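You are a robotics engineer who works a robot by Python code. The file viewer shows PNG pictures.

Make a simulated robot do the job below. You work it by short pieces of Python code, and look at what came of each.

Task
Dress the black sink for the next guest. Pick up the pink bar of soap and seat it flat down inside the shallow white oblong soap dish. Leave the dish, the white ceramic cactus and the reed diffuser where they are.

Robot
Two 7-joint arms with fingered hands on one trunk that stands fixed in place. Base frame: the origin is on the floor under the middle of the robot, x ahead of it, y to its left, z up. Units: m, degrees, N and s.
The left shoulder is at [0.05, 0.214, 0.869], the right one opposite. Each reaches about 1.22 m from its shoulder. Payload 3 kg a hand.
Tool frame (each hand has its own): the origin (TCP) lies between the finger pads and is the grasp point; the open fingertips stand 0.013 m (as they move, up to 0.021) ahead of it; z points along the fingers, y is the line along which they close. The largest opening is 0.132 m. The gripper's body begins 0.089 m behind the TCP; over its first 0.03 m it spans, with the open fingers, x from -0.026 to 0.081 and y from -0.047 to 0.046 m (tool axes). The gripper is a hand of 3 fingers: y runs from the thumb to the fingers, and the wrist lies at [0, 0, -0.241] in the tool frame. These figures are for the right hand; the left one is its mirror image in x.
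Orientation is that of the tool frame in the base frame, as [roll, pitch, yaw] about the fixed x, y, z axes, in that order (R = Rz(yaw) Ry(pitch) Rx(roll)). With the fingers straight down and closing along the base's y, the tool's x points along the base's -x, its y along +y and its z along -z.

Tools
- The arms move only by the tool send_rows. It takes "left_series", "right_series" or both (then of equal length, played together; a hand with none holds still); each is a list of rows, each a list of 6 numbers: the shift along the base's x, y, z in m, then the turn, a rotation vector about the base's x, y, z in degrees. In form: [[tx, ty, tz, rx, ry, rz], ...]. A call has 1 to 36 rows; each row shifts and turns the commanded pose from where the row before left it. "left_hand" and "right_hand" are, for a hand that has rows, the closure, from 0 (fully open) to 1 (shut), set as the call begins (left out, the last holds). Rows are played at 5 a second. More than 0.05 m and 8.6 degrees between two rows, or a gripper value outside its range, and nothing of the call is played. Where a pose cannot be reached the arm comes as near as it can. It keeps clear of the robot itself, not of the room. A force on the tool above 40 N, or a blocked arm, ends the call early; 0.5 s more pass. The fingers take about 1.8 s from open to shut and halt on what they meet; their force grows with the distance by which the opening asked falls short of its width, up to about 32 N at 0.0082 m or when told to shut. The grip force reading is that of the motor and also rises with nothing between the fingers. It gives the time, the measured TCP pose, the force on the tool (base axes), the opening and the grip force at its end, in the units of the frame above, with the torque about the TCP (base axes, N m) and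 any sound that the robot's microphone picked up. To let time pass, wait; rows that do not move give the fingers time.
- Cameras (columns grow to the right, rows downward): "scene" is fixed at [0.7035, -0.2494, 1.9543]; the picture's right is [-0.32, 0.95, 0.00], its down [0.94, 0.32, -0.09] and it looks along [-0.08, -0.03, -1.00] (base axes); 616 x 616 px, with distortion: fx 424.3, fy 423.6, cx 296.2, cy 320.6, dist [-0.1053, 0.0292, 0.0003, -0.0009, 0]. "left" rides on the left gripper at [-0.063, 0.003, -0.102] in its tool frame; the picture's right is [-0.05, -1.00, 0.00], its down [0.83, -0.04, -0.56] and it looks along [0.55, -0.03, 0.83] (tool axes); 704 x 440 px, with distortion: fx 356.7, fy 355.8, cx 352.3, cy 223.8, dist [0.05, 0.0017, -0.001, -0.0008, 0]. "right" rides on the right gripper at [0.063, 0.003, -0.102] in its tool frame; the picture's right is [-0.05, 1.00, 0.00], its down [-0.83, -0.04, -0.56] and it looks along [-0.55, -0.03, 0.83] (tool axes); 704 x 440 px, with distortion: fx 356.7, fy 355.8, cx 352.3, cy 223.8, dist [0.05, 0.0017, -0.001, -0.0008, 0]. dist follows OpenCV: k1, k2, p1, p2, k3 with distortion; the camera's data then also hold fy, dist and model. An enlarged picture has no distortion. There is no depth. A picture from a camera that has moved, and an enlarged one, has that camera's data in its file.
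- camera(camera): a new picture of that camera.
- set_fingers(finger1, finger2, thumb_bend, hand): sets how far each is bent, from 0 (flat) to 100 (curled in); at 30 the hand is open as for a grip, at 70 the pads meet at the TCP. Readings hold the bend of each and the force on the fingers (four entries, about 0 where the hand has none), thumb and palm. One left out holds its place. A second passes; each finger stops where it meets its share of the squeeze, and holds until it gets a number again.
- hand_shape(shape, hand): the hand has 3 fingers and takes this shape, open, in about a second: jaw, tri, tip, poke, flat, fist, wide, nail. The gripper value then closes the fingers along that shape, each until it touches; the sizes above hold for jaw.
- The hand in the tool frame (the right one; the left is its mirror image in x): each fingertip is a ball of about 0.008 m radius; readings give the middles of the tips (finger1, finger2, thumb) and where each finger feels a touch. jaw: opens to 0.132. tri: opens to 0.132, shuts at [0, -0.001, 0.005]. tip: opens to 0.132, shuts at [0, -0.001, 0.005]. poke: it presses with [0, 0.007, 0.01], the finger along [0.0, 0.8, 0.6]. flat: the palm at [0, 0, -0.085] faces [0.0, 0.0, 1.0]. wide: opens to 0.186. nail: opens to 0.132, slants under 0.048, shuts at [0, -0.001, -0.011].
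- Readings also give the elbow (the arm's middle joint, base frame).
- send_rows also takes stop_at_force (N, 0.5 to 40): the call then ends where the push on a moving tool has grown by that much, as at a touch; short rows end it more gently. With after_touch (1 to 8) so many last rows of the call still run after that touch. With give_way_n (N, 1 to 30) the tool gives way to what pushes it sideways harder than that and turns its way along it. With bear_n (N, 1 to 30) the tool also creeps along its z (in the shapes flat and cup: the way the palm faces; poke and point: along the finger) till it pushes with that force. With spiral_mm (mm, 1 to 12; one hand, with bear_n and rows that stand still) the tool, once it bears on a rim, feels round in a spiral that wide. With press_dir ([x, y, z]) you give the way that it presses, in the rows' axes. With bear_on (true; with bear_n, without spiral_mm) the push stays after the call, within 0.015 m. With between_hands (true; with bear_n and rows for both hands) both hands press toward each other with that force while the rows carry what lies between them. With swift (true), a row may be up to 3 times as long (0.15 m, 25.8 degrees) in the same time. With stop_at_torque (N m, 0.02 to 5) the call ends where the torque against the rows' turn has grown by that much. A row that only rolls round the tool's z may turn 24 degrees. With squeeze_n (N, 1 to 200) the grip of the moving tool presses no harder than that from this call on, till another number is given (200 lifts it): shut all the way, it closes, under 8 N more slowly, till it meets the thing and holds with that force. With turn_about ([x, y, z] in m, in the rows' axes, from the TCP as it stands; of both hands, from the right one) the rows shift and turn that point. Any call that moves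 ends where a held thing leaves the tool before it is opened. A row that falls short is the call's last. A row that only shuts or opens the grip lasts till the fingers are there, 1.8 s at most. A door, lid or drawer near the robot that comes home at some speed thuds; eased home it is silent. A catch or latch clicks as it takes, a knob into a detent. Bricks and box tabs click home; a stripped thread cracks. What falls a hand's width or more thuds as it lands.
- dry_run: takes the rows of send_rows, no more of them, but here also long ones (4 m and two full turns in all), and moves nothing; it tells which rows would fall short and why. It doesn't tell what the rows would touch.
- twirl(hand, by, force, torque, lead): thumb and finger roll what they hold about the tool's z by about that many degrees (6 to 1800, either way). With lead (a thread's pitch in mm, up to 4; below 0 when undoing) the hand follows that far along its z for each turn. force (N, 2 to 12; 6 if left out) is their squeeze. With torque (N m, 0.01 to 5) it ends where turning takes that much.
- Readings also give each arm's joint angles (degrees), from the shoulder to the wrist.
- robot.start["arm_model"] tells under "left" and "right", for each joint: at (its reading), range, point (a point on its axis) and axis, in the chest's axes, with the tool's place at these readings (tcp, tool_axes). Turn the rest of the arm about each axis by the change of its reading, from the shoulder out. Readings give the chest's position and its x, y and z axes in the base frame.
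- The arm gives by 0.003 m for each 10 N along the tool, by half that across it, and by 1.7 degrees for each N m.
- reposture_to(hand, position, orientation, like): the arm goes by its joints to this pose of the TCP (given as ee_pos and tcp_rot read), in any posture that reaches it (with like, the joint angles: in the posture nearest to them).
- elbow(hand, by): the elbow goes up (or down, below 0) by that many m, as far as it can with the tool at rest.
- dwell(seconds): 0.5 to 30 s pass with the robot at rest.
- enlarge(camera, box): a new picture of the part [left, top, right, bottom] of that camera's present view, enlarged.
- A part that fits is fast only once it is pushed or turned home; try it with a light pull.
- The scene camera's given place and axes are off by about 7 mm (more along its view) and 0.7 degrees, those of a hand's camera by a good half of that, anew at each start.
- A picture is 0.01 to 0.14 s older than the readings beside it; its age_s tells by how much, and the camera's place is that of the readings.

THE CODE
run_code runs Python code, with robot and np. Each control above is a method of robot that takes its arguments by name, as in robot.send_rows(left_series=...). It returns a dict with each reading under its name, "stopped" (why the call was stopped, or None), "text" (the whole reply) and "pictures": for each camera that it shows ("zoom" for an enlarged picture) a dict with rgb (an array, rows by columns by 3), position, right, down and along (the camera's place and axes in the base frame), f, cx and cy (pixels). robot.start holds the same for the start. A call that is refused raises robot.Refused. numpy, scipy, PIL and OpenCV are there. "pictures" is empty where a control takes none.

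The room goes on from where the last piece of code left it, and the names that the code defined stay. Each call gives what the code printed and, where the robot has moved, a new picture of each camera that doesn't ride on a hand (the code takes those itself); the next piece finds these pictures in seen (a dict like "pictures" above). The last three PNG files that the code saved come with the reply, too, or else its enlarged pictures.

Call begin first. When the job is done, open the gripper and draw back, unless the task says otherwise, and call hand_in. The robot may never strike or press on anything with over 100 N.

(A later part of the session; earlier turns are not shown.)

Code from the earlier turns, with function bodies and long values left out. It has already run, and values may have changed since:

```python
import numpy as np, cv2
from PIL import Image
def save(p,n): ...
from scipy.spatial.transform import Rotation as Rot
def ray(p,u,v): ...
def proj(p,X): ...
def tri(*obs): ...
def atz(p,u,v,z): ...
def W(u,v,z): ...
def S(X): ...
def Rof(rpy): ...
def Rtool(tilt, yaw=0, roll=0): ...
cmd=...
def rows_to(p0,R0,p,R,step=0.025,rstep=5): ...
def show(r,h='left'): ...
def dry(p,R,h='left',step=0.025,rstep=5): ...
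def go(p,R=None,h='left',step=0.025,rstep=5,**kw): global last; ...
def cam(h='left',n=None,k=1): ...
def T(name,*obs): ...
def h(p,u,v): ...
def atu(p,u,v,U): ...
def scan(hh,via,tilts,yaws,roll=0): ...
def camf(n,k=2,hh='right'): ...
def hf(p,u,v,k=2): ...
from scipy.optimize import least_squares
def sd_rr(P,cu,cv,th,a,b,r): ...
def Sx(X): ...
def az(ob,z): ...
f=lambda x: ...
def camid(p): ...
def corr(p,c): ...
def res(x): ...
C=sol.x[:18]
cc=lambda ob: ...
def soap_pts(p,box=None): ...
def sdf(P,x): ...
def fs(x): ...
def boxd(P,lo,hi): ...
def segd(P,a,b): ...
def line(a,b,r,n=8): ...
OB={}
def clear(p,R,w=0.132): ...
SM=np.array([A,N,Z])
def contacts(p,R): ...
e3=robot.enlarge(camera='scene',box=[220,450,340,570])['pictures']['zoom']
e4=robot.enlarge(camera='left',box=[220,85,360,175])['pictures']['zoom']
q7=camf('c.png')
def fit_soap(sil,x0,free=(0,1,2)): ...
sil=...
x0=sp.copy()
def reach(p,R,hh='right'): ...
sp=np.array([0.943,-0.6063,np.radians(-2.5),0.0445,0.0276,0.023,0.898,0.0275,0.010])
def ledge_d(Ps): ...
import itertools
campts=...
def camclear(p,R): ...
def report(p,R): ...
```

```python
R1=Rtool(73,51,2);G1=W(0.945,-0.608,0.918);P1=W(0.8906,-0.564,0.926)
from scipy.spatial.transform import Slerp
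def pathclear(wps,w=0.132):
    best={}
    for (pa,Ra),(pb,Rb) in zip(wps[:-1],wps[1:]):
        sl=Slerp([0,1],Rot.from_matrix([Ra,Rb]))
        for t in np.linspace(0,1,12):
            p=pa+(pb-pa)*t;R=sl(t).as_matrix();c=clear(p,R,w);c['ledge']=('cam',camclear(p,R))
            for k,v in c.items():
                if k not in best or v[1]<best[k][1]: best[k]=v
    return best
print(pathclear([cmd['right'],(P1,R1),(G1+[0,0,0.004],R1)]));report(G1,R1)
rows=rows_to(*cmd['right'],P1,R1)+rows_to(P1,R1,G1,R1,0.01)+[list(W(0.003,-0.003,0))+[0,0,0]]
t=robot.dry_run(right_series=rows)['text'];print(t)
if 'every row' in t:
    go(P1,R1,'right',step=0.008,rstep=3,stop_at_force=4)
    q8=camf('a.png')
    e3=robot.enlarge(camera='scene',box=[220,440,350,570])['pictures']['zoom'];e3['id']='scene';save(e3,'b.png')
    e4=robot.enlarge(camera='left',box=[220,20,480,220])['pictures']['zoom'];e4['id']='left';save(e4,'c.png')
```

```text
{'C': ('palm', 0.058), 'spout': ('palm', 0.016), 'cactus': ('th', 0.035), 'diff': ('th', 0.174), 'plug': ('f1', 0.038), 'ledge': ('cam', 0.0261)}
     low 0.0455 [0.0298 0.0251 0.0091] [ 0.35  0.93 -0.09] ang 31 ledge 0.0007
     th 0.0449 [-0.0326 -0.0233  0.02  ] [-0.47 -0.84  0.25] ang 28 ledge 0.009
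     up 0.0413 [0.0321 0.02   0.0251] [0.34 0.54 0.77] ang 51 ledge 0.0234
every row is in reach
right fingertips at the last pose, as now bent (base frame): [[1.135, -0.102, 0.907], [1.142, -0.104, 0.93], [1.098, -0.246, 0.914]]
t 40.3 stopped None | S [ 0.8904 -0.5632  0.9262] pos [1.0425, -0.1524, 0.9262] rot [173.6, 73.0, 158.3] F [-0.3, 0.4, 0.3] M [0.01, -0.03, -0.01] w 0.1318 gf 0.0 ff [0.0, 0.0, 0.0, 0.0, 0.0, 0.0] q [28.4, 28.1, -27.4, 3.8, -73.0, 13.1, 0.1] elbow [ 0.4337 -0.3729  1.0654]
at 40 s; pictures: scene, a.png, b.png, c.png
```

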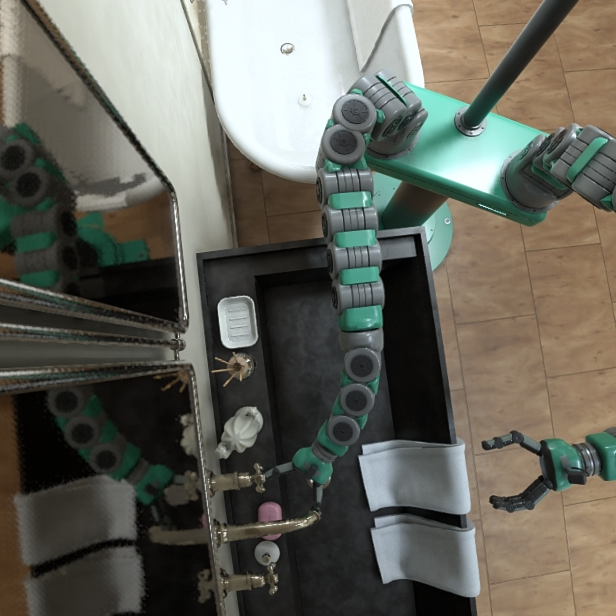

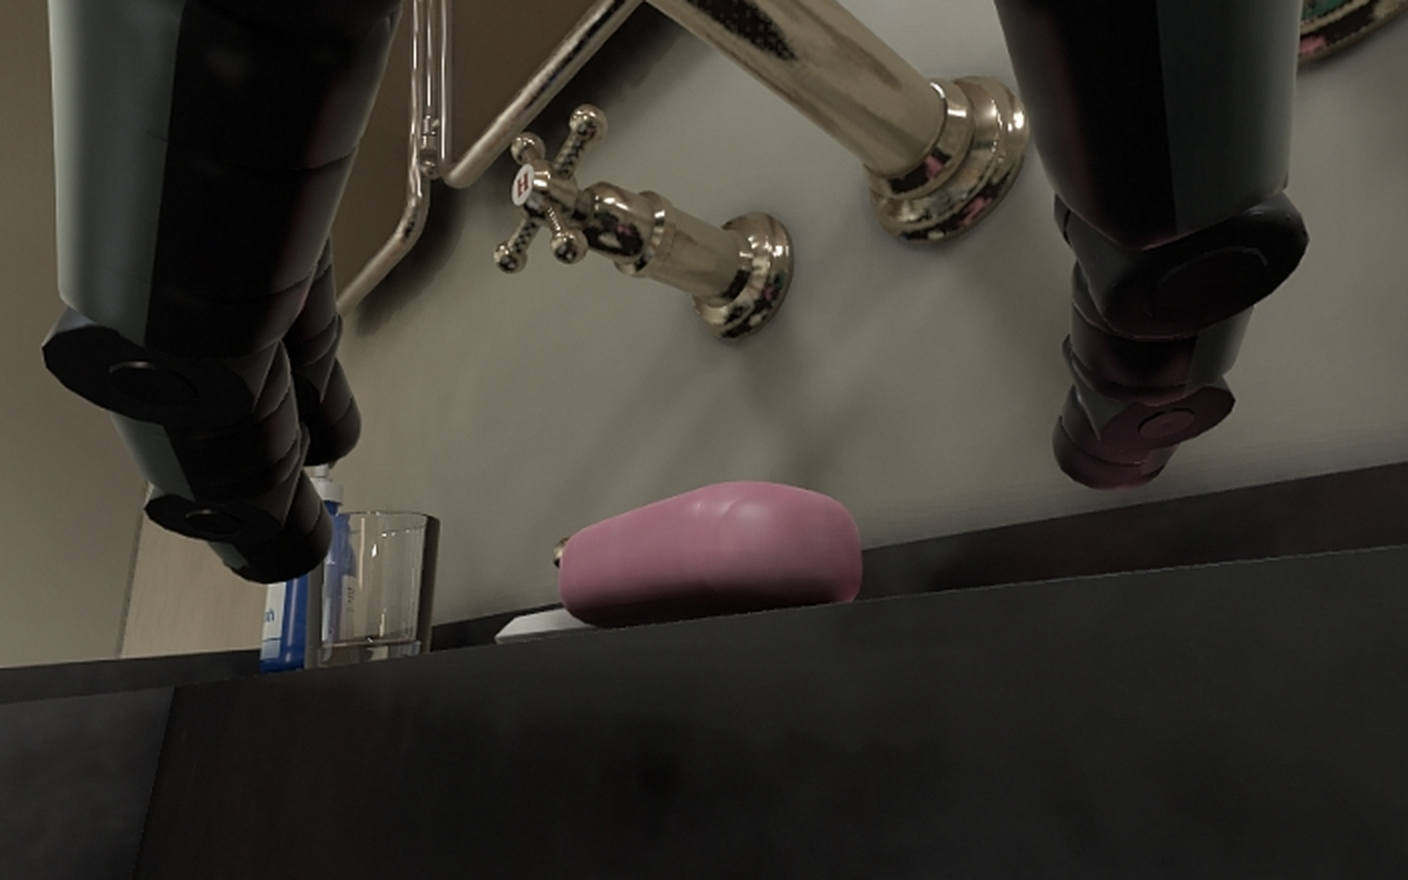

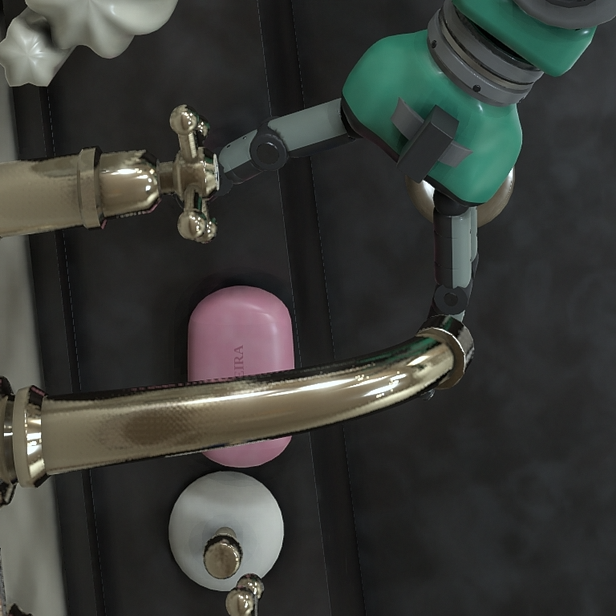

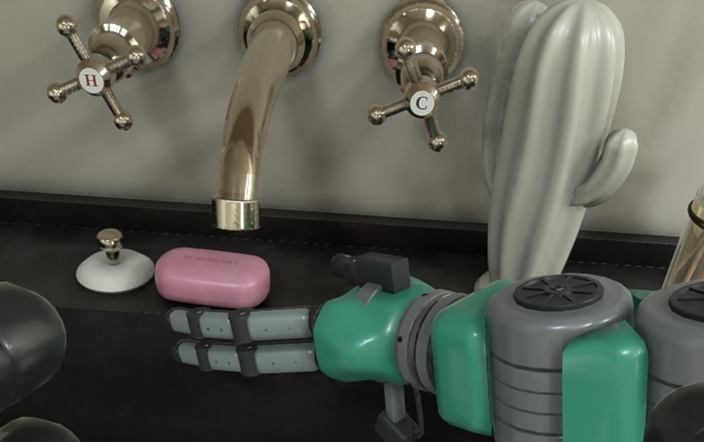

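```python
def atedge(ob):
    o,w=ray(*ob);o=Sx(o);w=Sx(w);t=(-0.5995+(o[0]-0.346)*0.0395-o[1])/(w[1]-0.0395*w[0]);return (o+t*w).round(4)
print([atedge(cc(hf(q8,*x))) for x in [(450,651),(900,595),(1400,547)]],[atedge(hf(q8,*x)) for x in [(450,651),(900,595),(1400,547)]])
go(G1+[0,0,0.002],R1,'right',step=0.005,stop_at_force=3)
q9=camf('a.png')
e3=robot.enlarge(camera='scene',box=[220,440,350,570])['pictures']['zoom'];e3['id']='scene';save(e3,'b.png')
e4=robot.enlarge(camera='left',box=[230,70,410,190])['pictures']['zoom'];e4['id']='left';save(e4,'c.png')
```

```text
[array([ 1.0255, -0.5727,  0.8976]), array([ 0.8651, -0.579 ,  0.8973]), array([ 0.8094, -0.5812,  0.8967])] [array([ 1.0211, -0.5728,  0.9017]), array([ 0.868 , -0.5789,  0.9014]), array([ 0.815 , -0.581 ,  0.9008])]
t 43.9 stopped None | S [ 0.9445 -0.6074  0.9213] pos [1.1099, -0.1707, 0.9213] rot [173.6, 72.9, 158.4] F [0.0, 0.1, -0.1] M [0.03, 0.0, -0.02] w 0.1318 gf 0.0 ff [0.0, 0.1, 0.0, 0.1, 0.0, 0.0] q [-0.4, 30.8, -5.9, 0.6, -63.5, 9.8, -19.8] elbow [ 0.4921 -0.3721  1.0315]
at 44 s; pictures: scene, a.png, b.png, c.png
```

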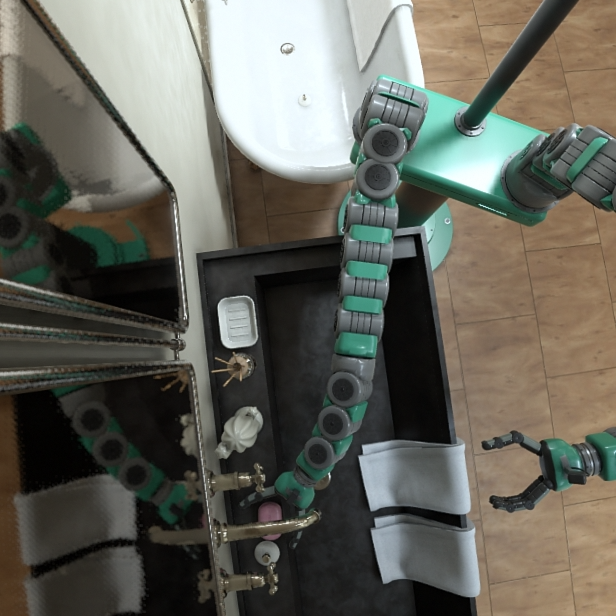

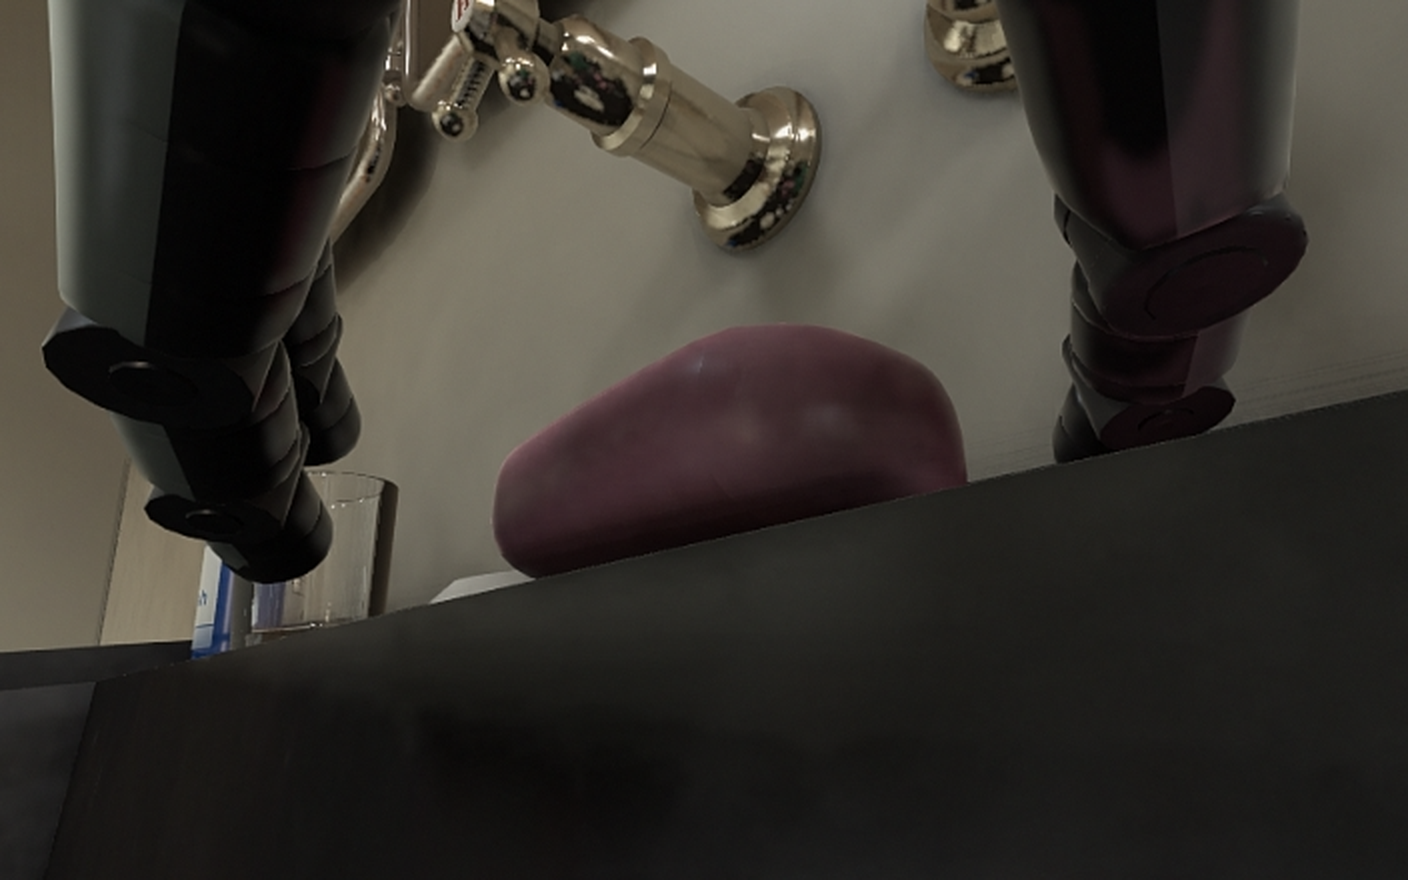

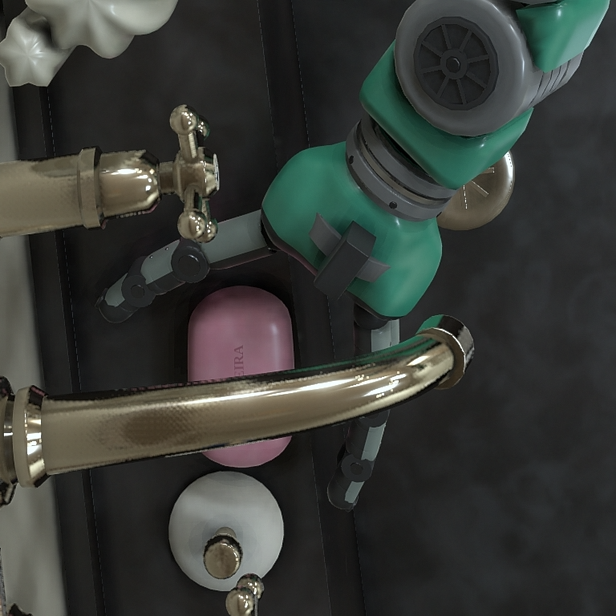

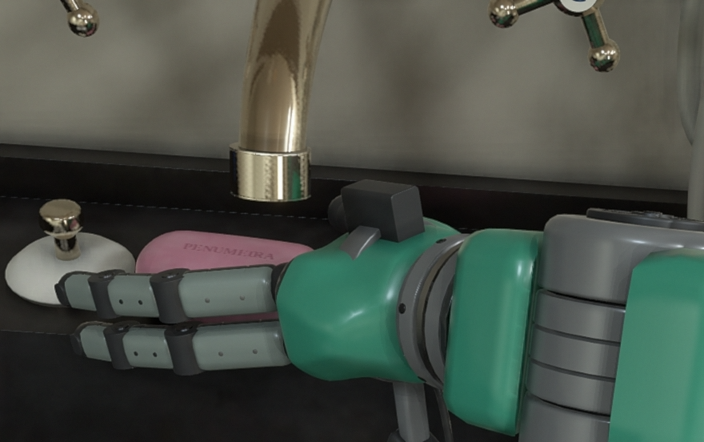

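```python
r=robot.send_rows(right_series=[[0]*6]*4,right_hand=0.24,squeeze_n=6);last=r;show(r,'right');print(r['right_fingertips'])
def overlay(p,r,n,k=2,soapx=None):
    im=np.ascontiguousarray(cv2.resize(p['rgb'][::-1,::-1],None,fx=k,fy=k,interpolation=cv2.INTER_CUBIC))
    R=Rof(r['right_tcp_rot']);pp=np.array(r['right_ee_pos'])
    for q,col in [(corr(p,C),(0,255,0)),(p,(255,255,0))]:
        for t in r['right_fingertips']:
            X=pp+R@np.array(t);uv=proj(q,X)[0];d=np.linalg.norm(X-q['position'])
            cv2.circle(im,(int((703.5-uv[0])*k),int((439.5-uv[1])*k)),int(0.008/d*p['f']*k*1.08),col,1)
    Image.fromarray(im).save(n)
q9=cam('right');overlay(q9,r,'a.png')
e3=robot.enlarge(camera='scene',box=[230,470,330,570])['pictures']['zoom'];e3['id']='scene'
im=e3['rgb'].copy();R=Rof(r['right_tcp_rot']);pp=np.array(r['right_ee_pos'])
for t in r['right_fingertips']:
    X=pp+R@np.array(t);print(S(X));uv=proj(corr(e3,C),X)[0];cv2.circle(im,(int(uv[0]),int(uv[1])),20,(0,255,0),1)
Image.fromarray(im).save('b.png')
```

```text
t 45.9 stopped None | S [ 0.9445 -0.6075  0.9209] pos [1.1099, -0.1708, 0.9209] rot [173.6, 72.9, 158.4] F [0.7, -0.2, 0.0] M [0.0, 0.01, 0.01] w 0.0994 gf 0.1 ff [0.0, 0.1, 0.0, 0.0, 0.0, 0.0] q [-0.4, 30.8, -6.0, 0.5, -63.6, 9.8, -19.8] elbow [ 0.4921 -0.3721  1.0315]
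[[0.0118, 0.0585, 0.0046], [-0.0118, 0.0586, 0.005], [0.0003, -0.0589, 0.0041]]
[ 0.9826 -0.5626  0.9102]
[ 0.9879 -0.5677  0.9326]
[ 0.91   -0.6553  0.9175]
at 46 s; pictures: scene, a.png, b.png
```

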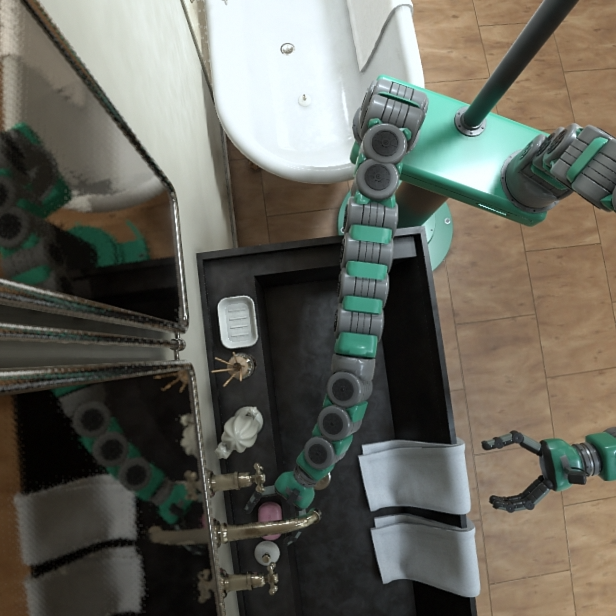

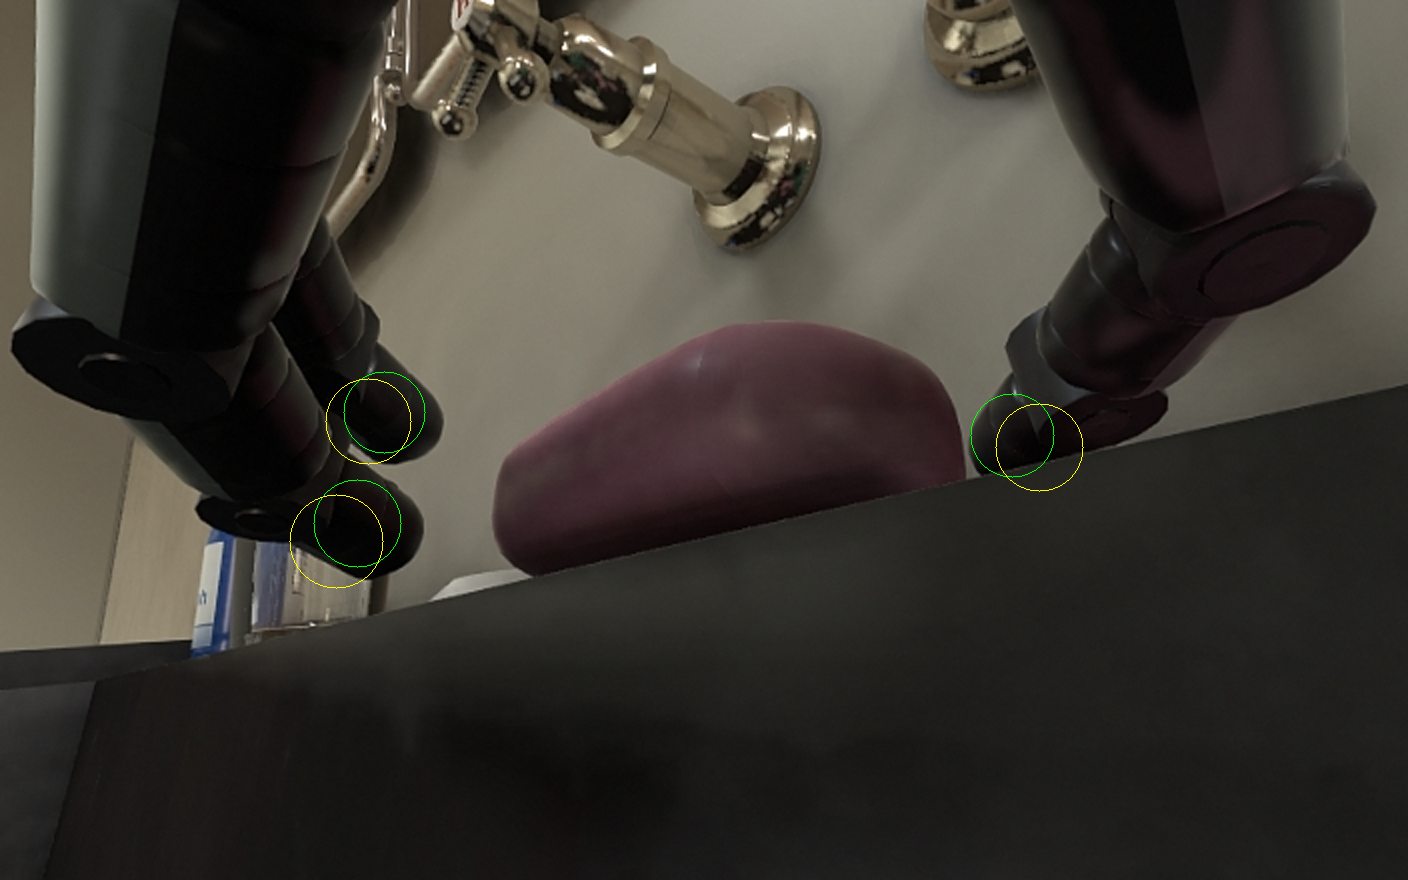

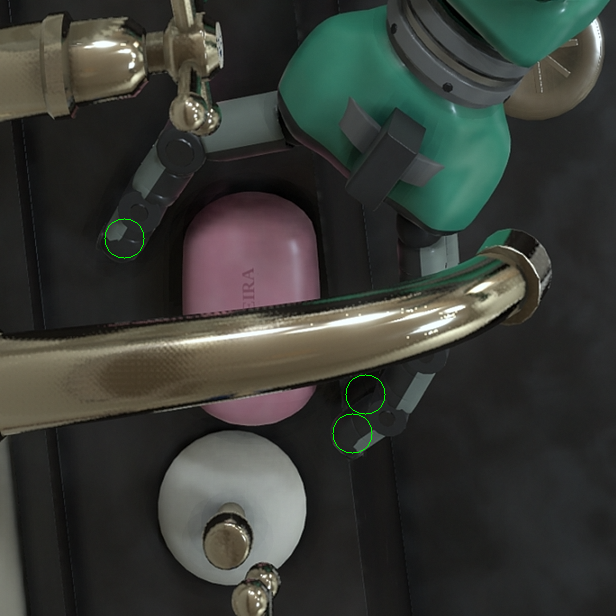

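```python
go(G1+[0,0,-0.001],R1,'right',step=0.001,stop_at_force=3)
r=robot.send_rows(right_series=[[0]*6]*8,right_hand=1.0,squeeze_n=6);last=r;show(r,'right');print(r['text'])
q10=cam('right');overlay(q10,r,'a.png')
def zsc(box,n):
    e=robot.enlarge(camera='scene',box=box)['pictures']['zoom'];e['id']='scene';save(e,n);return e
e3=zsc([230,470,330,570],'b.png')
```

```text
t 47.0 stopped None | S [ 0.9451 -0.6076  0.9176] pos [1.1105, -0.1707, 0.9176] rot [173.6, 72.9, 158.4] F [0.6, -0.5, -0.8] M [0.0, -0.05, 0.02] w 0.0992 gf 0.1 ff [0.1, 0.1, 0.0, 0.0, 0.1, 0.0] q [-0.1, 30.9, -6.2, 0.5, -63.9, 9.9, -19.4] elbow [ 0.4923 -0.3704  1.0278]
t 50.2 stopped None | S [ 0.9451 -0.6074  0.9179] pos [1.1105, -0.1705, 0.9179] rot [173.5, 72.9, 158.4] F [-0.4, 0.4, 1.2] M [0.0, -0.02, -0.01] w 0.0488 gf 5.4 ff [3.5, 2.2, 0.1, 0.1, 4.9, 0.1] q [0.0, 30.9, -6.3, 0.5, -64.0, 9.9, -19.3] elbow [ 0.4927 -0.3699  1.0312]
time: 50.2
left_ee_pos: [0.7991, 0.1719, 1.1697]
left_tcp_rot: [-179.8, 80.1, 119.3]
left_ft_force: [0.1, -0.4, -1.2]
left_mean force: [-0.02, -0.02, 0.0]
left_moment: [0.01, -0.02, 0.0]
left_gripper_width: 0.0884
left_grasp_force: 0.1
left_shape: jaw
left_bend: [43.0, 43.0, 44.0]
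left_finger forces: [0.1, 0.1, 0.0, 0.1, 0.1, 0.0]
left_fingertips: [[-0.0122, 0.0521, 0.0052], [0.0112, 0.0524, 0.0065], [0.0001, -0.0538, 0.0037]]
left_joint angles: [-14.0, 12.9, 27.3, 12.7, 41.7, 25.7, -9.4]
left_elbow: [0.4186, 0.3894, 1.27]
right_ee_pos: [1.1105, -0.1705, 0.9179]
right_tcp_rot: [173.5, 72.9, 158.4]
right_ft_force: [-0.4, 0.4, 1.2]
right_mean force: [0.02, -0.01, 0.2]
right_moment: [0.0, -0.02, -0.01]
right_gripper_width: 0.0488
right_grasp_force: 5.4
right_shape: jaw
right_bend: [55.0, 58.0, 54.0]
right_finger forces: [3.5, 2.2, 0.1, 0.1, 4.9, 0.1]
right_fingertips: [[0.0126, 0.0335, 0.0047], [-0.0119, 0.0271, 0.0051], [0.0, -0.0366, 0.0043]]
right_touch: [[0.0109, 0.0271, 0.007], [-0.0073, 0.0234, 0.0085], [0.001, -0.0287, 0.0033]]
right_joint angles: [0.0, 30.9, -6.3, 0.5, -64.0, 9.9, -19.3]
right_elbow: [0.6005, -0.1375, 1.0312]
right joints allow a turn about the tool's z of: [220.0, -150.0]
chest position: [0.0, 0.0008, 0.9544]
chest axes: [[1.0, 0.0, 0.0], [0.0, 1.0, 0.0], [0.0, 0.0, 1.0]]
at 50 s; pictures: scene, a.png, b.png
```

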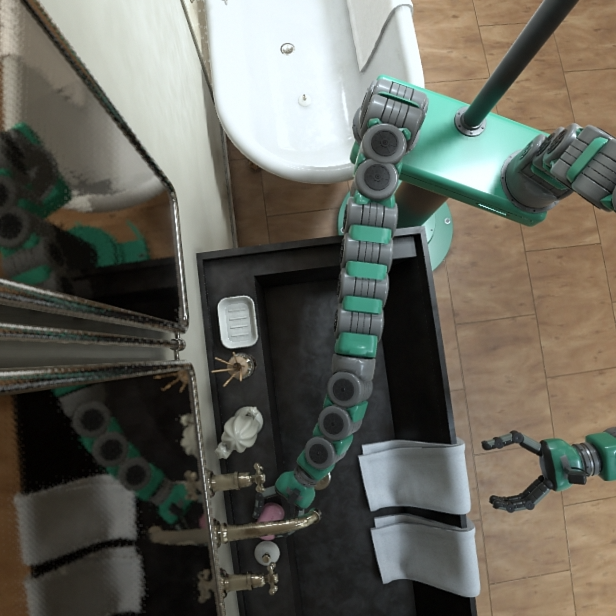

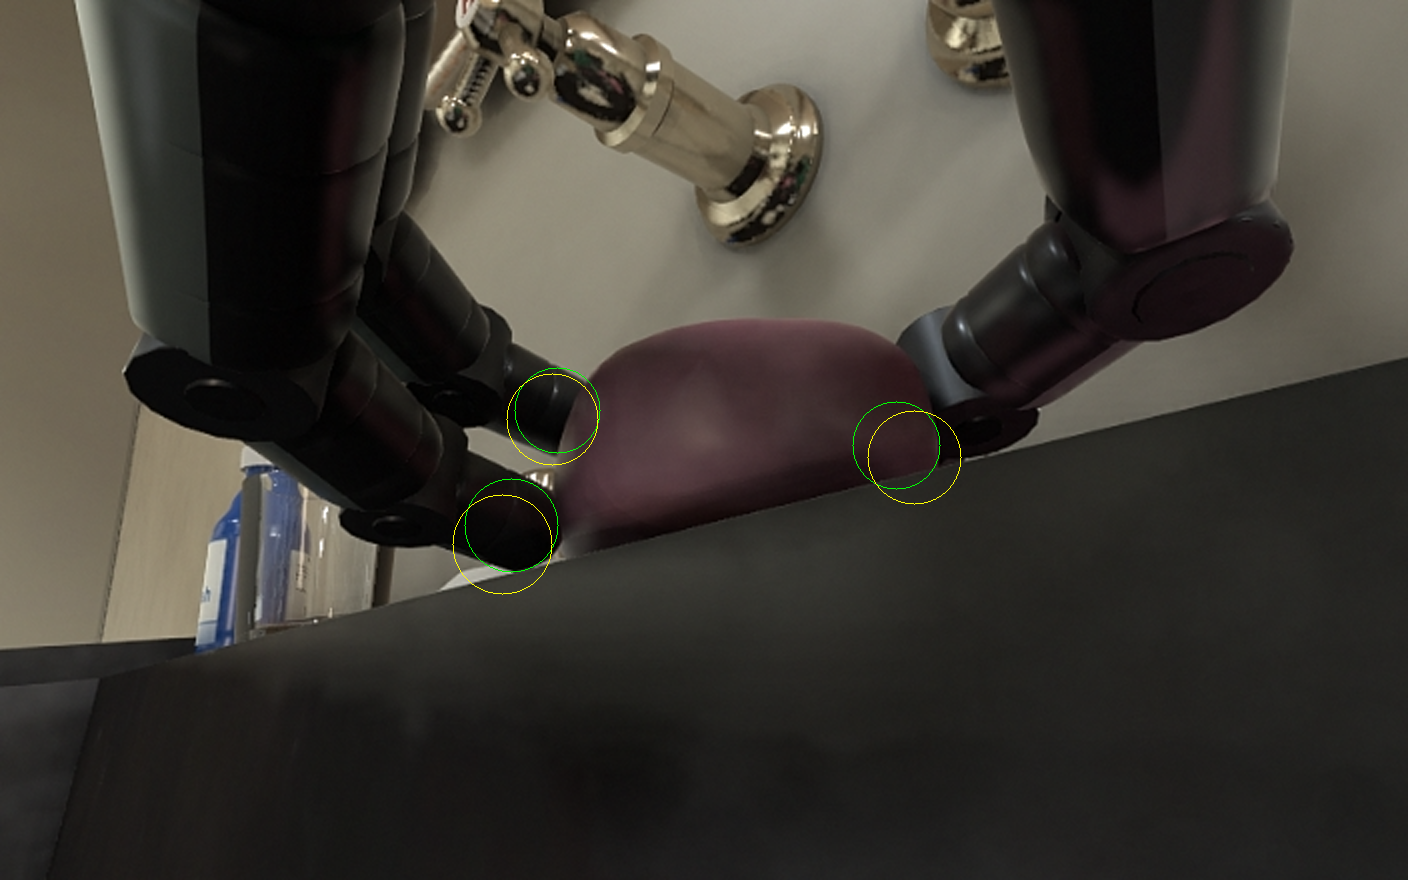

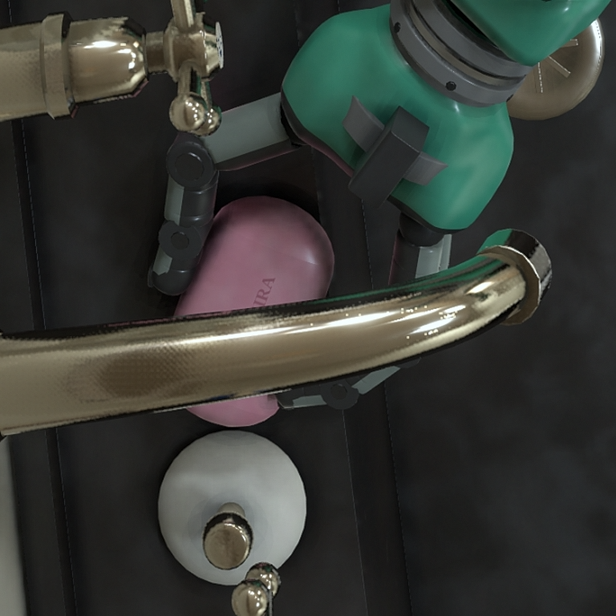

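```python
for u,v in [(0.83,-0.612),(0.85,-0.612)]:
  for tl in [42,47,52]:
    for yw in [25,33,41,49]:
        R=Rtool(tl,yw,4);p=W(u,v,0.922);c=clear(p,R,0.08);c2=clear(p+[0,0,0.01],R,0.06)
        print(u,v,tl,yw,reach(p,R),'C',c['C'],c2['C'][1],'sp',c['spout'],'cac',c['cactus'])
```

```text
0.83 -0.612 42 25 0.015* C ('box', 0.011) 0.005 sp ('palm', 0.038) cac ('th', 0.024)
0.83 -0.612 42 33 ok C ('box', 0.007) 0.001 sp ('palm', 0.047) cac ('th', 0.02)
0.83 -0.612 42 41 ok C ('box', 0.004) -0.003 sp ('palm', 0.056) cac ('th', 0.018)
0.83 -0.612 42 49 ok C ('box', -0.0) -0.005 sp ('f2', 0.063) cac ('palm', 0.016)
0.83 -0.612 47 25 0.01 C ('box', 0.02) 0.013 sp ('palm', 0.042) cac ('th', 0.024)
0.83 -0.612 47 33 ok C ('box', 0.015) 0.01 sp ('palm', 0.052) cac ('th', 0.019)
0.83 -0.612 47 41 ok C ('box', 0.009) 0.007 sp ('palm', 0.061) cac ('th', 0.017)
0.83 -0.612 47 49 ok C ('box', 0.003) 0.002 sp ('f2', 0.064) cac ('palm', 0.015)
0.83 -0.612 52 25 ok C ('box', 0.028) 0.023 sp ('palm', 0.045) cac ('th', 0.024)
0.83 -0.612 52 33 ok C ('box', 0.021) 0.019 sp ('palm', 0.056) cac ('th', 0.019)
0.83 -0.612 52 41 ok C ('box', 0.015) 0.015 sp ('f2', 0.063) cac ('th', 0.016)
0.83 -0.612 52 49 ok C ('box', 0.008) 0.008 sp ('f2', 0.065) cac ('th', 0.015)
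0.85 -0.612 42 25 0.003* C ('box', 0.012) 0.008 sp ('palm', 0.019) cac ('th', 0.042)
0.85 -0.612 42 33 0.012* C ('box', 0.009) 0.004 sp ('palm', 0.028) cac ('th', 0.039)
0.85 -0.612 42 41 0.006 C ('box', 0.006) -0.001 sp ('palm', 0.038) cac ('th', 0.038)
0.85 -0.612 42 49 ok C ('box', -0.001) -0.006 sp ('palm', 0.046) cac ('wr2', 0.027)
0.85 -0.612 47 25 0.016* C ('box', 0.021) 0.018 sp ('palm', 0.023) cac ('th', 0.042)
0.85 -0.612 47 33 0.007 C ('box', 0.019) 0.014 sp ('palm', 0.034) cac ('th', 0.038)
0.85 -0.612 47 41 ok C ('box', 0.012) 0.008 sp ('palm', 0.043) cac ('th', 0.036)
0.85 -0.612 47 49 ok C ('box', 0.006) 0.001 sp ('palm', 0.052) cac ('palm', 0.029)
0.85 -0.612 52 25 0.004* C ('box', 0.031) 0.026 sp ('palm', 0.027) cac ('th', 0.042)
0.85 -0.612 52 33 ok C ('box', 0.026) 0.02 sp ('palm', 0.038) cac ('th', 0.038)
0.85 -0.612 52 41 ok C ('box', 0.021) 0.014 sp ('palm', 0.048) cac ('th', 0.035)
0.85 -0.612 52 49 ok C ('box', 0.015) 0.008 sp ('f2', 0.055) cac ('palm', 0.029)
at 50 s; pictures: scene
```

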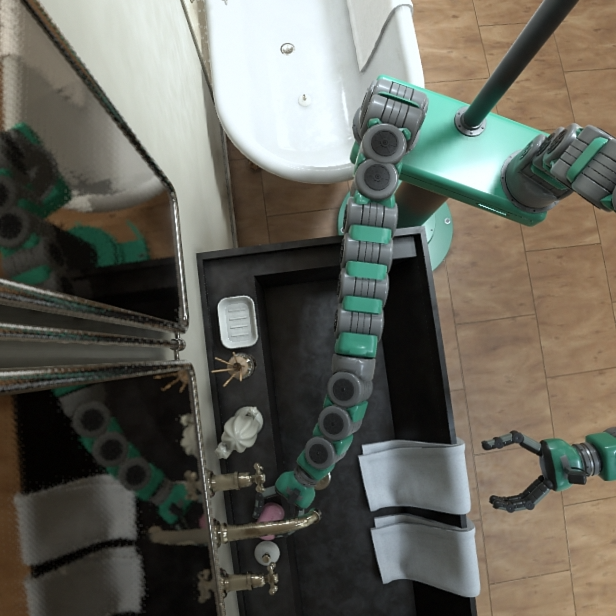

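```python
Pa=W(0.945,-0.608,0.9205);Pb=W(0.885,-0.608,0.9215);Pc=W(0.842,-0.609,0.9215);Rb=Rtool(73,42,2);Rc=Rtool(73,24,2)
print(pathclear([(Pa,R1),(Pb,Rb),(Pc,Rc)],0.06))
rows=rows_to(*cmd['right'],Pa,R1)+rows_to(Pa,R1,Pb,Rb,0.01)+rows_to(Pb,Rb,Pc,Rc,0.01)
t=robot.dry_run(right_series=rows)['text'];print(t)
if 'every row' in t:
    r=go(Pa,R1,'right',step=0.001)
    if not r['stopped']: r=go(Pb,Rb,'right',step=0.005,stop_at_force=4)
    print(r['right_fingertips'],r.get('right_touch'))
    q10=cam('right');overlay(q10,r,'a.png');e3=zsc([230,450,330,550],'b.png')
```

```text
{'C': ('box', 0.058), 'spout': ('palm', 0.017), 'cactus': ('th', 0.042), 'diff': ('wr2', 0.171), 'plug': ('f1', 0.03), 'ledge': ('cam', 0.026)}
every row is in reach
right fingertips at the last pose, as now bent (base frame): [[1.04, -0.19, 0.909], [1.041, -0.2, 0.932], [0.995, -0.243, 0.919]]
t 51.5 stopped None | S [ 0.9443 -0.6074  0.9181] pos [1.1097, -0.1708, 0.9181] rot [173.6, 72.9, 158.4] F [-0.5, -0.9, -0.8] M [-0.02, 0.02, 0.01] w 0.0474 gf 6.4 ff [4.8, 0.6, 0.0, 0.0, 5.0, 0.0] q [-0.2, 30.8, -6.1, 0.6, -63.7, 9.8, -19.5] elbow [ 0.4944 -0.3688  1.0333]
t 54.4 stopped None | S [ 0.8848 -0.6101  0.9208] pos [1.0565, -0.1975, 0.9208] rot [173.2, 73.1, 149.2] F [-0.2, 0.2, -0.7] M [0.0, 0.01, -0.03] w 0.047 gf 6.2 ff [4.8, 0.3, 0.1, 0.0, 4.8, 0.0] q [20.6, 29.4, -21.8, 2.6, -74.1, 15.3, -1.5] elbow [ 0.46   -0.3761  1.0505]
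[[0.0126, 0.0335, 0.0047], [-0.0119, 0.024, 0.0036], [-0.0004, -0.0354, 0.0037]] [[0.0107, 0.0277, 0.0063], None, [0.0006, -0.028, 0.0029]]
at 54 s; pictures: scene, a.png, b.png
```

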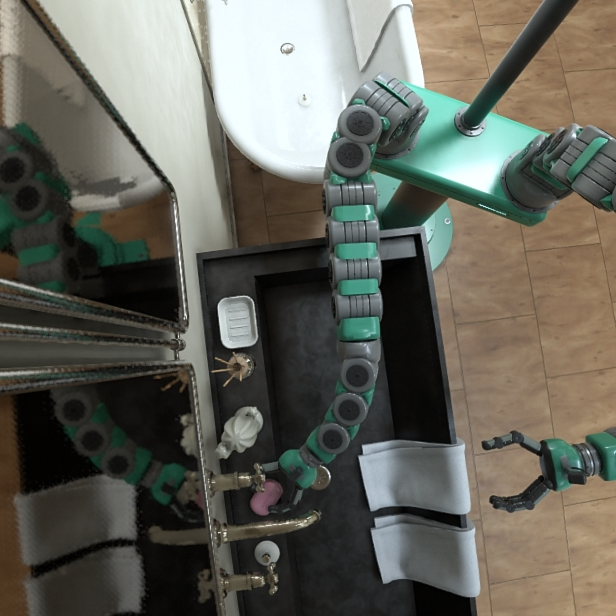

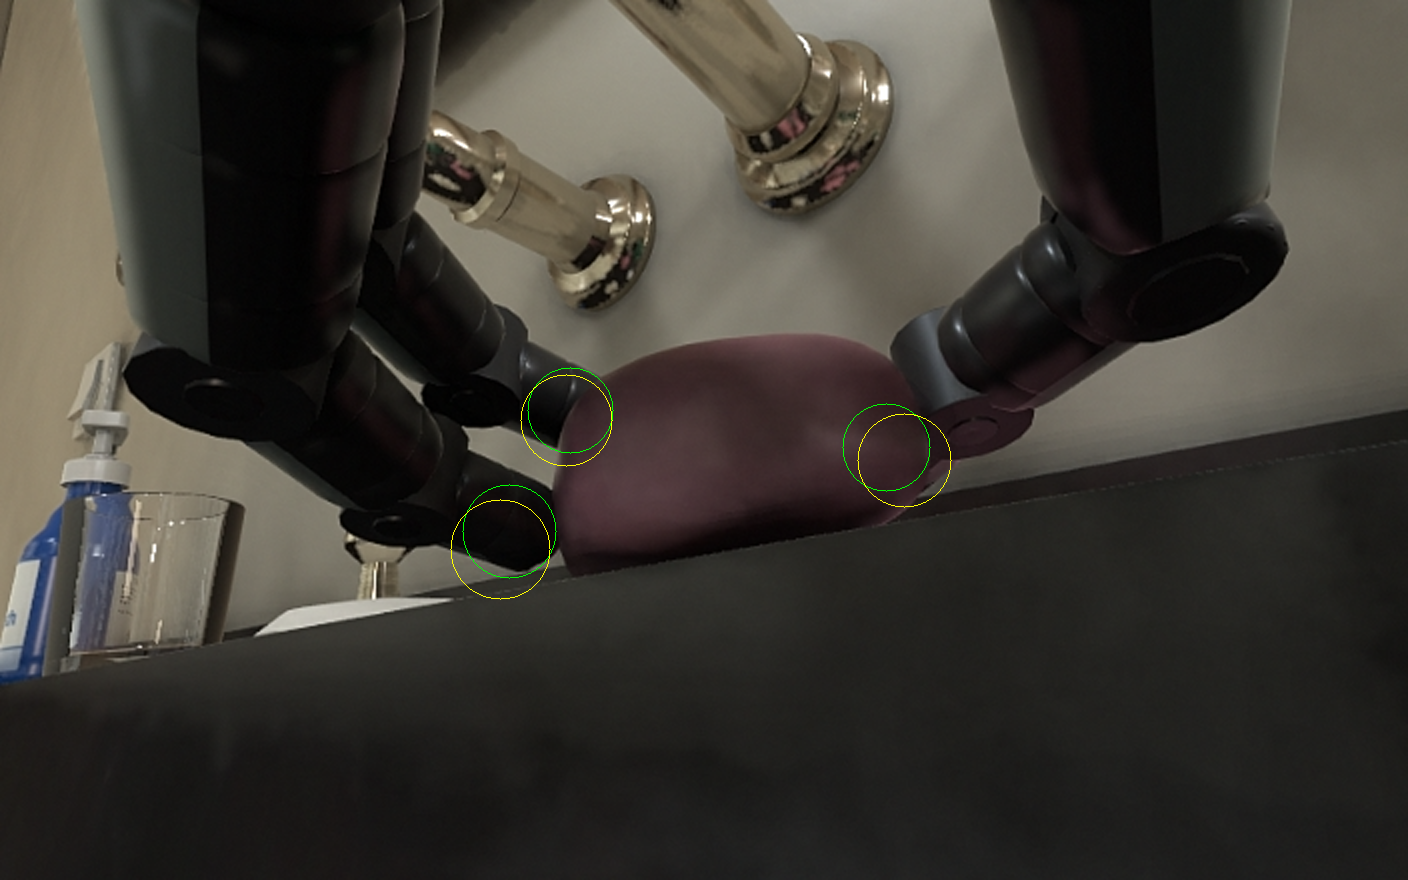

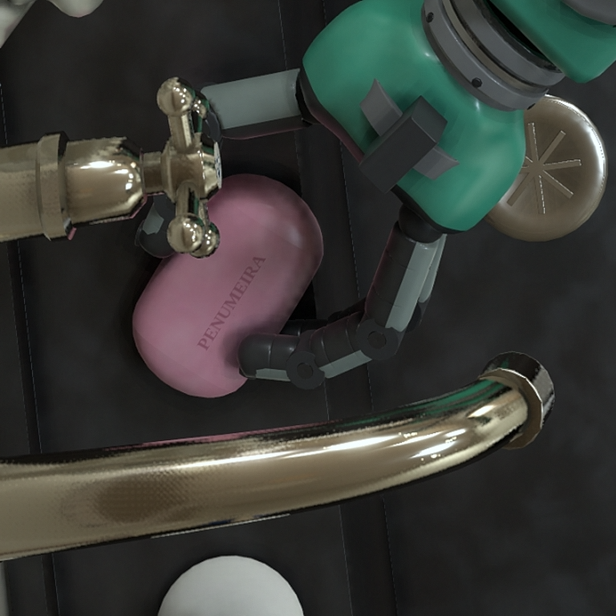

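```python
r=go(Pc,Rc,'right',step=0.005,rstep=2,stop_at_force=4)
if not r['stopped']:
    r=go(Pc+[0,0,-0.0035],Rc,'right',step=0.001,stop_at_force=3)
    r=robot.send_rows(right_series=[[0]*6]*4,right_hand=0.38);show(r,'right');last=r
    q10=cam('right');overlay(q10,r,'a.png');e3=zsc([230,440,330,540],'b.png')
    e4=robot.enlarge(camera='left',box=[260,70,440,190])['pictures']['zoom'];e4['id']='left';save(e4,'c.png')
```

```text
t 56.8 stopped None | S [ 0.8408 -0.6087  0.922 ] pos [1.0157, -0.2141, 0.922] rot [172.9, 72.8, 131.0] F [0.4, 0.4, -0.9] M [0.0, -0.01, 0.04] w 0.0466 gf 6.3 ff [4.8, 0.1, 0.0, 0.0, 4.7, 0.0] q [12.6, 31.4, -19.7, -0.3, -75.2, 22.9, -2.4] elbow [ 0.4794 -0.3311  1.0256]
t 57.9 stopped None | S [ 0.8418 -0.6074  0.9207] pos [1.0161, -0.2125, 0.9207] rot [172.8, 72.9, 130.9] F [-0.2, 1.2, 2.5] M [-0.04, 0.01, 0.02] w 0.0466 gf 6.1 ff [4.7, 0.2, 0.0, 0.0, 5.0, 0.1] q [12.4, 31.5, -19.6, -0.4, -75.5, 22.9, -2.3] elbow [ 0.4794 -0.333   1.0273]
t 59.9 stopped None | S [ 0.8417 -0.6071  0.9194] pos [1.0159, -0.2123, 0.9194] rot [172.8, 72.8, 131.0] F [-0.5, 0.2, 0.3] M [0.04, -0.02, -0.01] w 0.081 gf 0.0 ff [0.0, 0.1, 0.1, 0.1, 0.0, 0.0] q [12.4, 31.6, -19.6, -0.4, -75.5, 22.9, -2.3] elbow [ 0.4794 -0.3315  1.0239]
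at 60 s; pictures: scene, a.png, b.png, c.png
```

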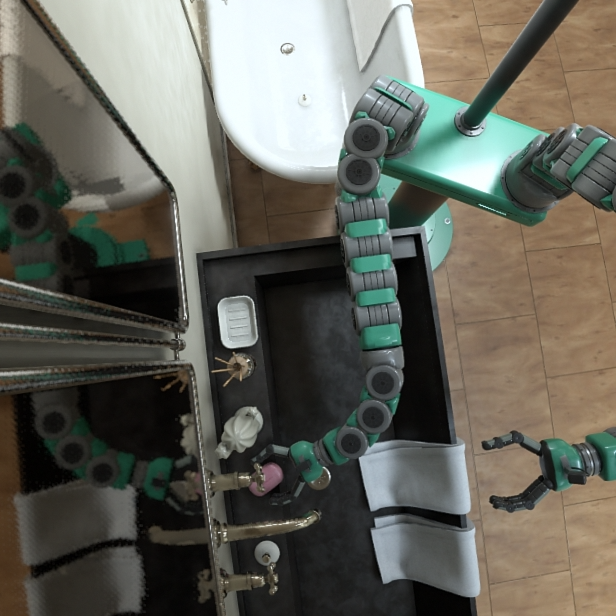

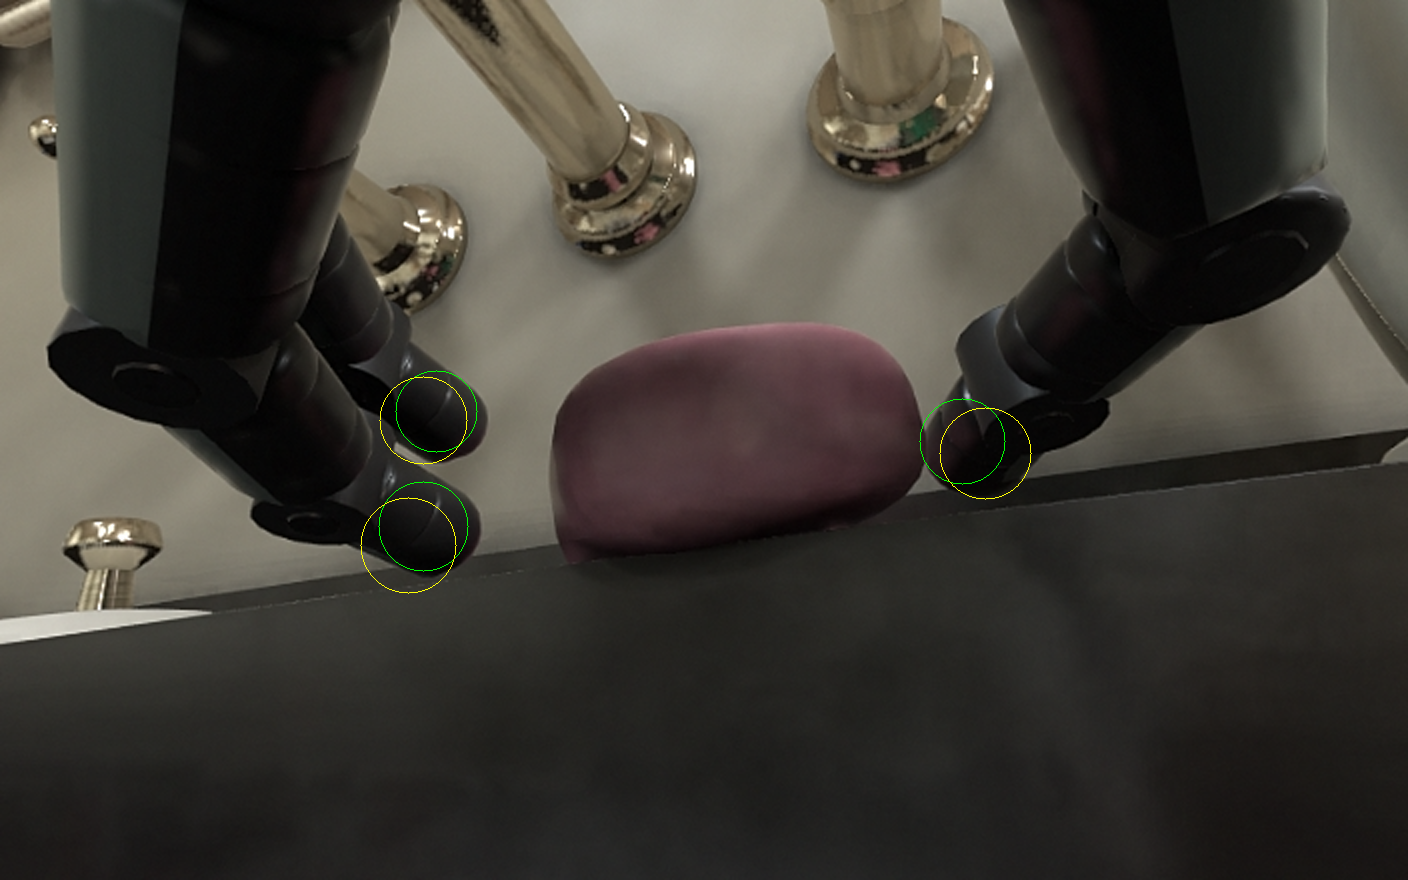

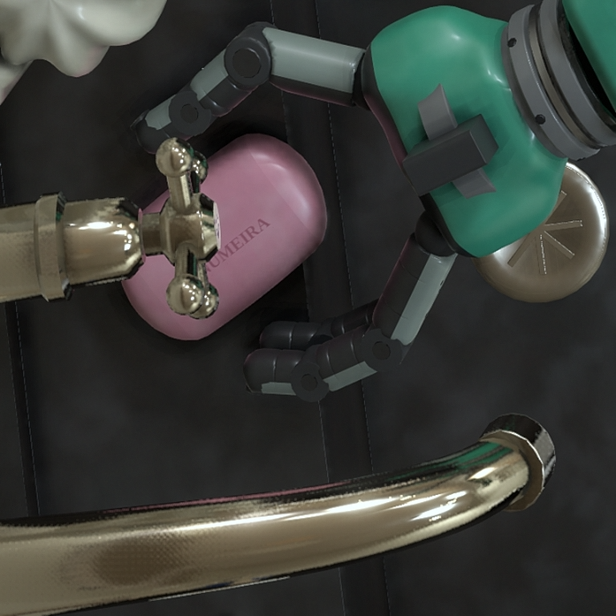

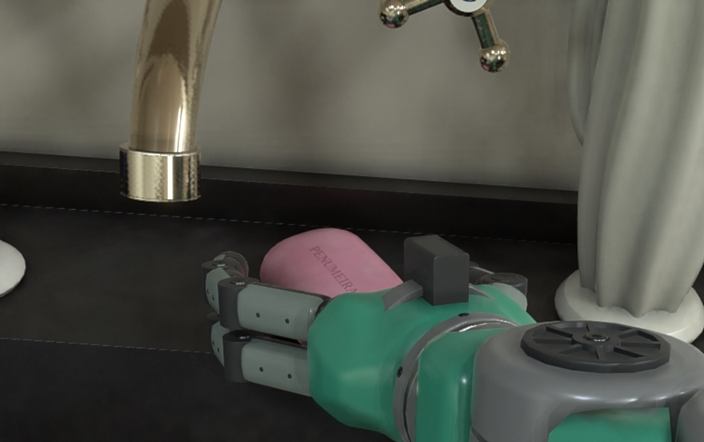

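```python
sil=[(e3,*x) for x in [(210,153),(235,138),(258,133),(285,143),(310,168),(326,205),(323,238),(302,268),(255,303),(215,330),(185,340),(155,330),(133,305),(122,280),(138,207)]]
sil+=[(e4,*x) for x in [(260,272),(270,247),(300,233),(330,228),(355,235),(385,264)]]
sil+=[hf(q10,*x) for x in [(550,470),(560,410),(610,360),(700,331),(800,322),(870,340),(912,390),(922,450),(900,500)]]
x0=sp.copy();x0[:3]=[0.843,-0.612,np.radians(-48)]
sp=fit_soap(sil,x0)
fit_soap(sil[:15],x0)
for tl,yw,ro in [(52,33,8),(50,35,8),(52,38,8),(54,36,8)]:
    R=Rtool(tl,yw,ro)
    p=W(*sp[:2],0.8975+0.0155)-R@np.array([0.006,0,0.0045])
    print(tl,yw,ro,S(p),reach(p,R),'cam',camclear(p,R),clear(p,R,0.08),clear(p+[0,0,0.008],R,0.056)['C']);report(p,R)
```

```text
[ 0.8412 -0.6099 -1.0151  0.0445  0.0276  0.023   0.898   0.0275  0.01  ] yaw -58.2 res 0.0021
[ 0.8415 -0.6096 -1.0277  0.0445  0.0276  0.023   0.898   0.0275  0.01  ] yaw -58.9 res 0.0018
52 33 8 [ 0.8405 -0.6105  0.9205] ok cam 0.0657 {'C': ('box', 0.024), 'spout': ('palm', 0.047), 'cactus': ('th', 0.029), 'diff': ('wr2', 0.162), 'plug': ('f2', 0.104)} ('box', 0.021)
     low 0.035 [0.023  0.015  0.0135] [0.85 0.53 0.  ] ang 3 ledge 0.0058
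     th 0.035 [-0.0228 -0.0153  0.0162] [-0.85 -0.53  0.  ] ang 7 ledge 0.0075
     up 0.0308 [0.0273 0.0006 0.0254] [0.51 0.32 0.8 ] ang 45 ledge 0.0241
50 35 8 [ 0.8407 -0.6107  0.9204] ok cam 0.0656 {'C': ('box', 0.02), 'spout': ('palm', 0.048), 'cactus': ('th', 0.029), 'diff': ('wr2', 0.156), 'plug': ('f2', 0.104)} ('box', 0.017)
     low 0.035 [0.0223 0.0161 0.0135] [0.85 0.53 0.  ] ang 5 ledge 0.0059
     th 0.035 [-0.0221 -0.0164  0.0161] [-0.85 -0.53  0.  ] ang 5 ledge 0.0075
     up 0.0311 [0.0274 0.0012 0.0252] [0.54 0.34 0.77] ang 42 ledge 0.0236
52 38 8 [ 0.8406 -0.6105  0.9205] ok cam 0.0614 {'C': ('box', 0.019), 'spout': ('palm', 0.053), 'cactus': ('th', 0.027), 'diff': ('wr2', 0.148), 'plug': ('f2', 0.106)} ('box', 0.018)
     low 0.0353 [0.0185 0.0224 0.0178] [0.85 0.53 0.03] ang 14 ledge 0.0059
     th 0.0353 [-0.0213 -0.018   0.0161] [-0.85 -0.53  0.  ] ang 7 ledge 0.0075
     up 0.0299 [0.026  0.0028 0.0254] [0.52 0.32 0.79] ang 43 ledge 0.024
54 36 8 [ 0.8404 -0.6103  0.9205] ok cam 0.0617 {'C': ('box', 0.024), 'spout': ('palm', 0.052), 'cactus': ('th', 0.027), 'diff': ('wr2', 0.154), 'plug': ('f2', 0.106)} ('box', 0.022)
     low 0.035 [0.022  0.0165 0.0135] [0.85 0.53 0.  ] ang 6 ledge 0.0058
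     th 0.035 [-0.0218 -0.0168  0.0162] [-0.85 -0.53  0.  ] ang 4 ledge 0.0076
     up 0.0296 [0.0259 0.0023 0.0256] [0.48 0.3  0.82] ang 46 ledge 0.0245
at 60 s; pictures: scene
```

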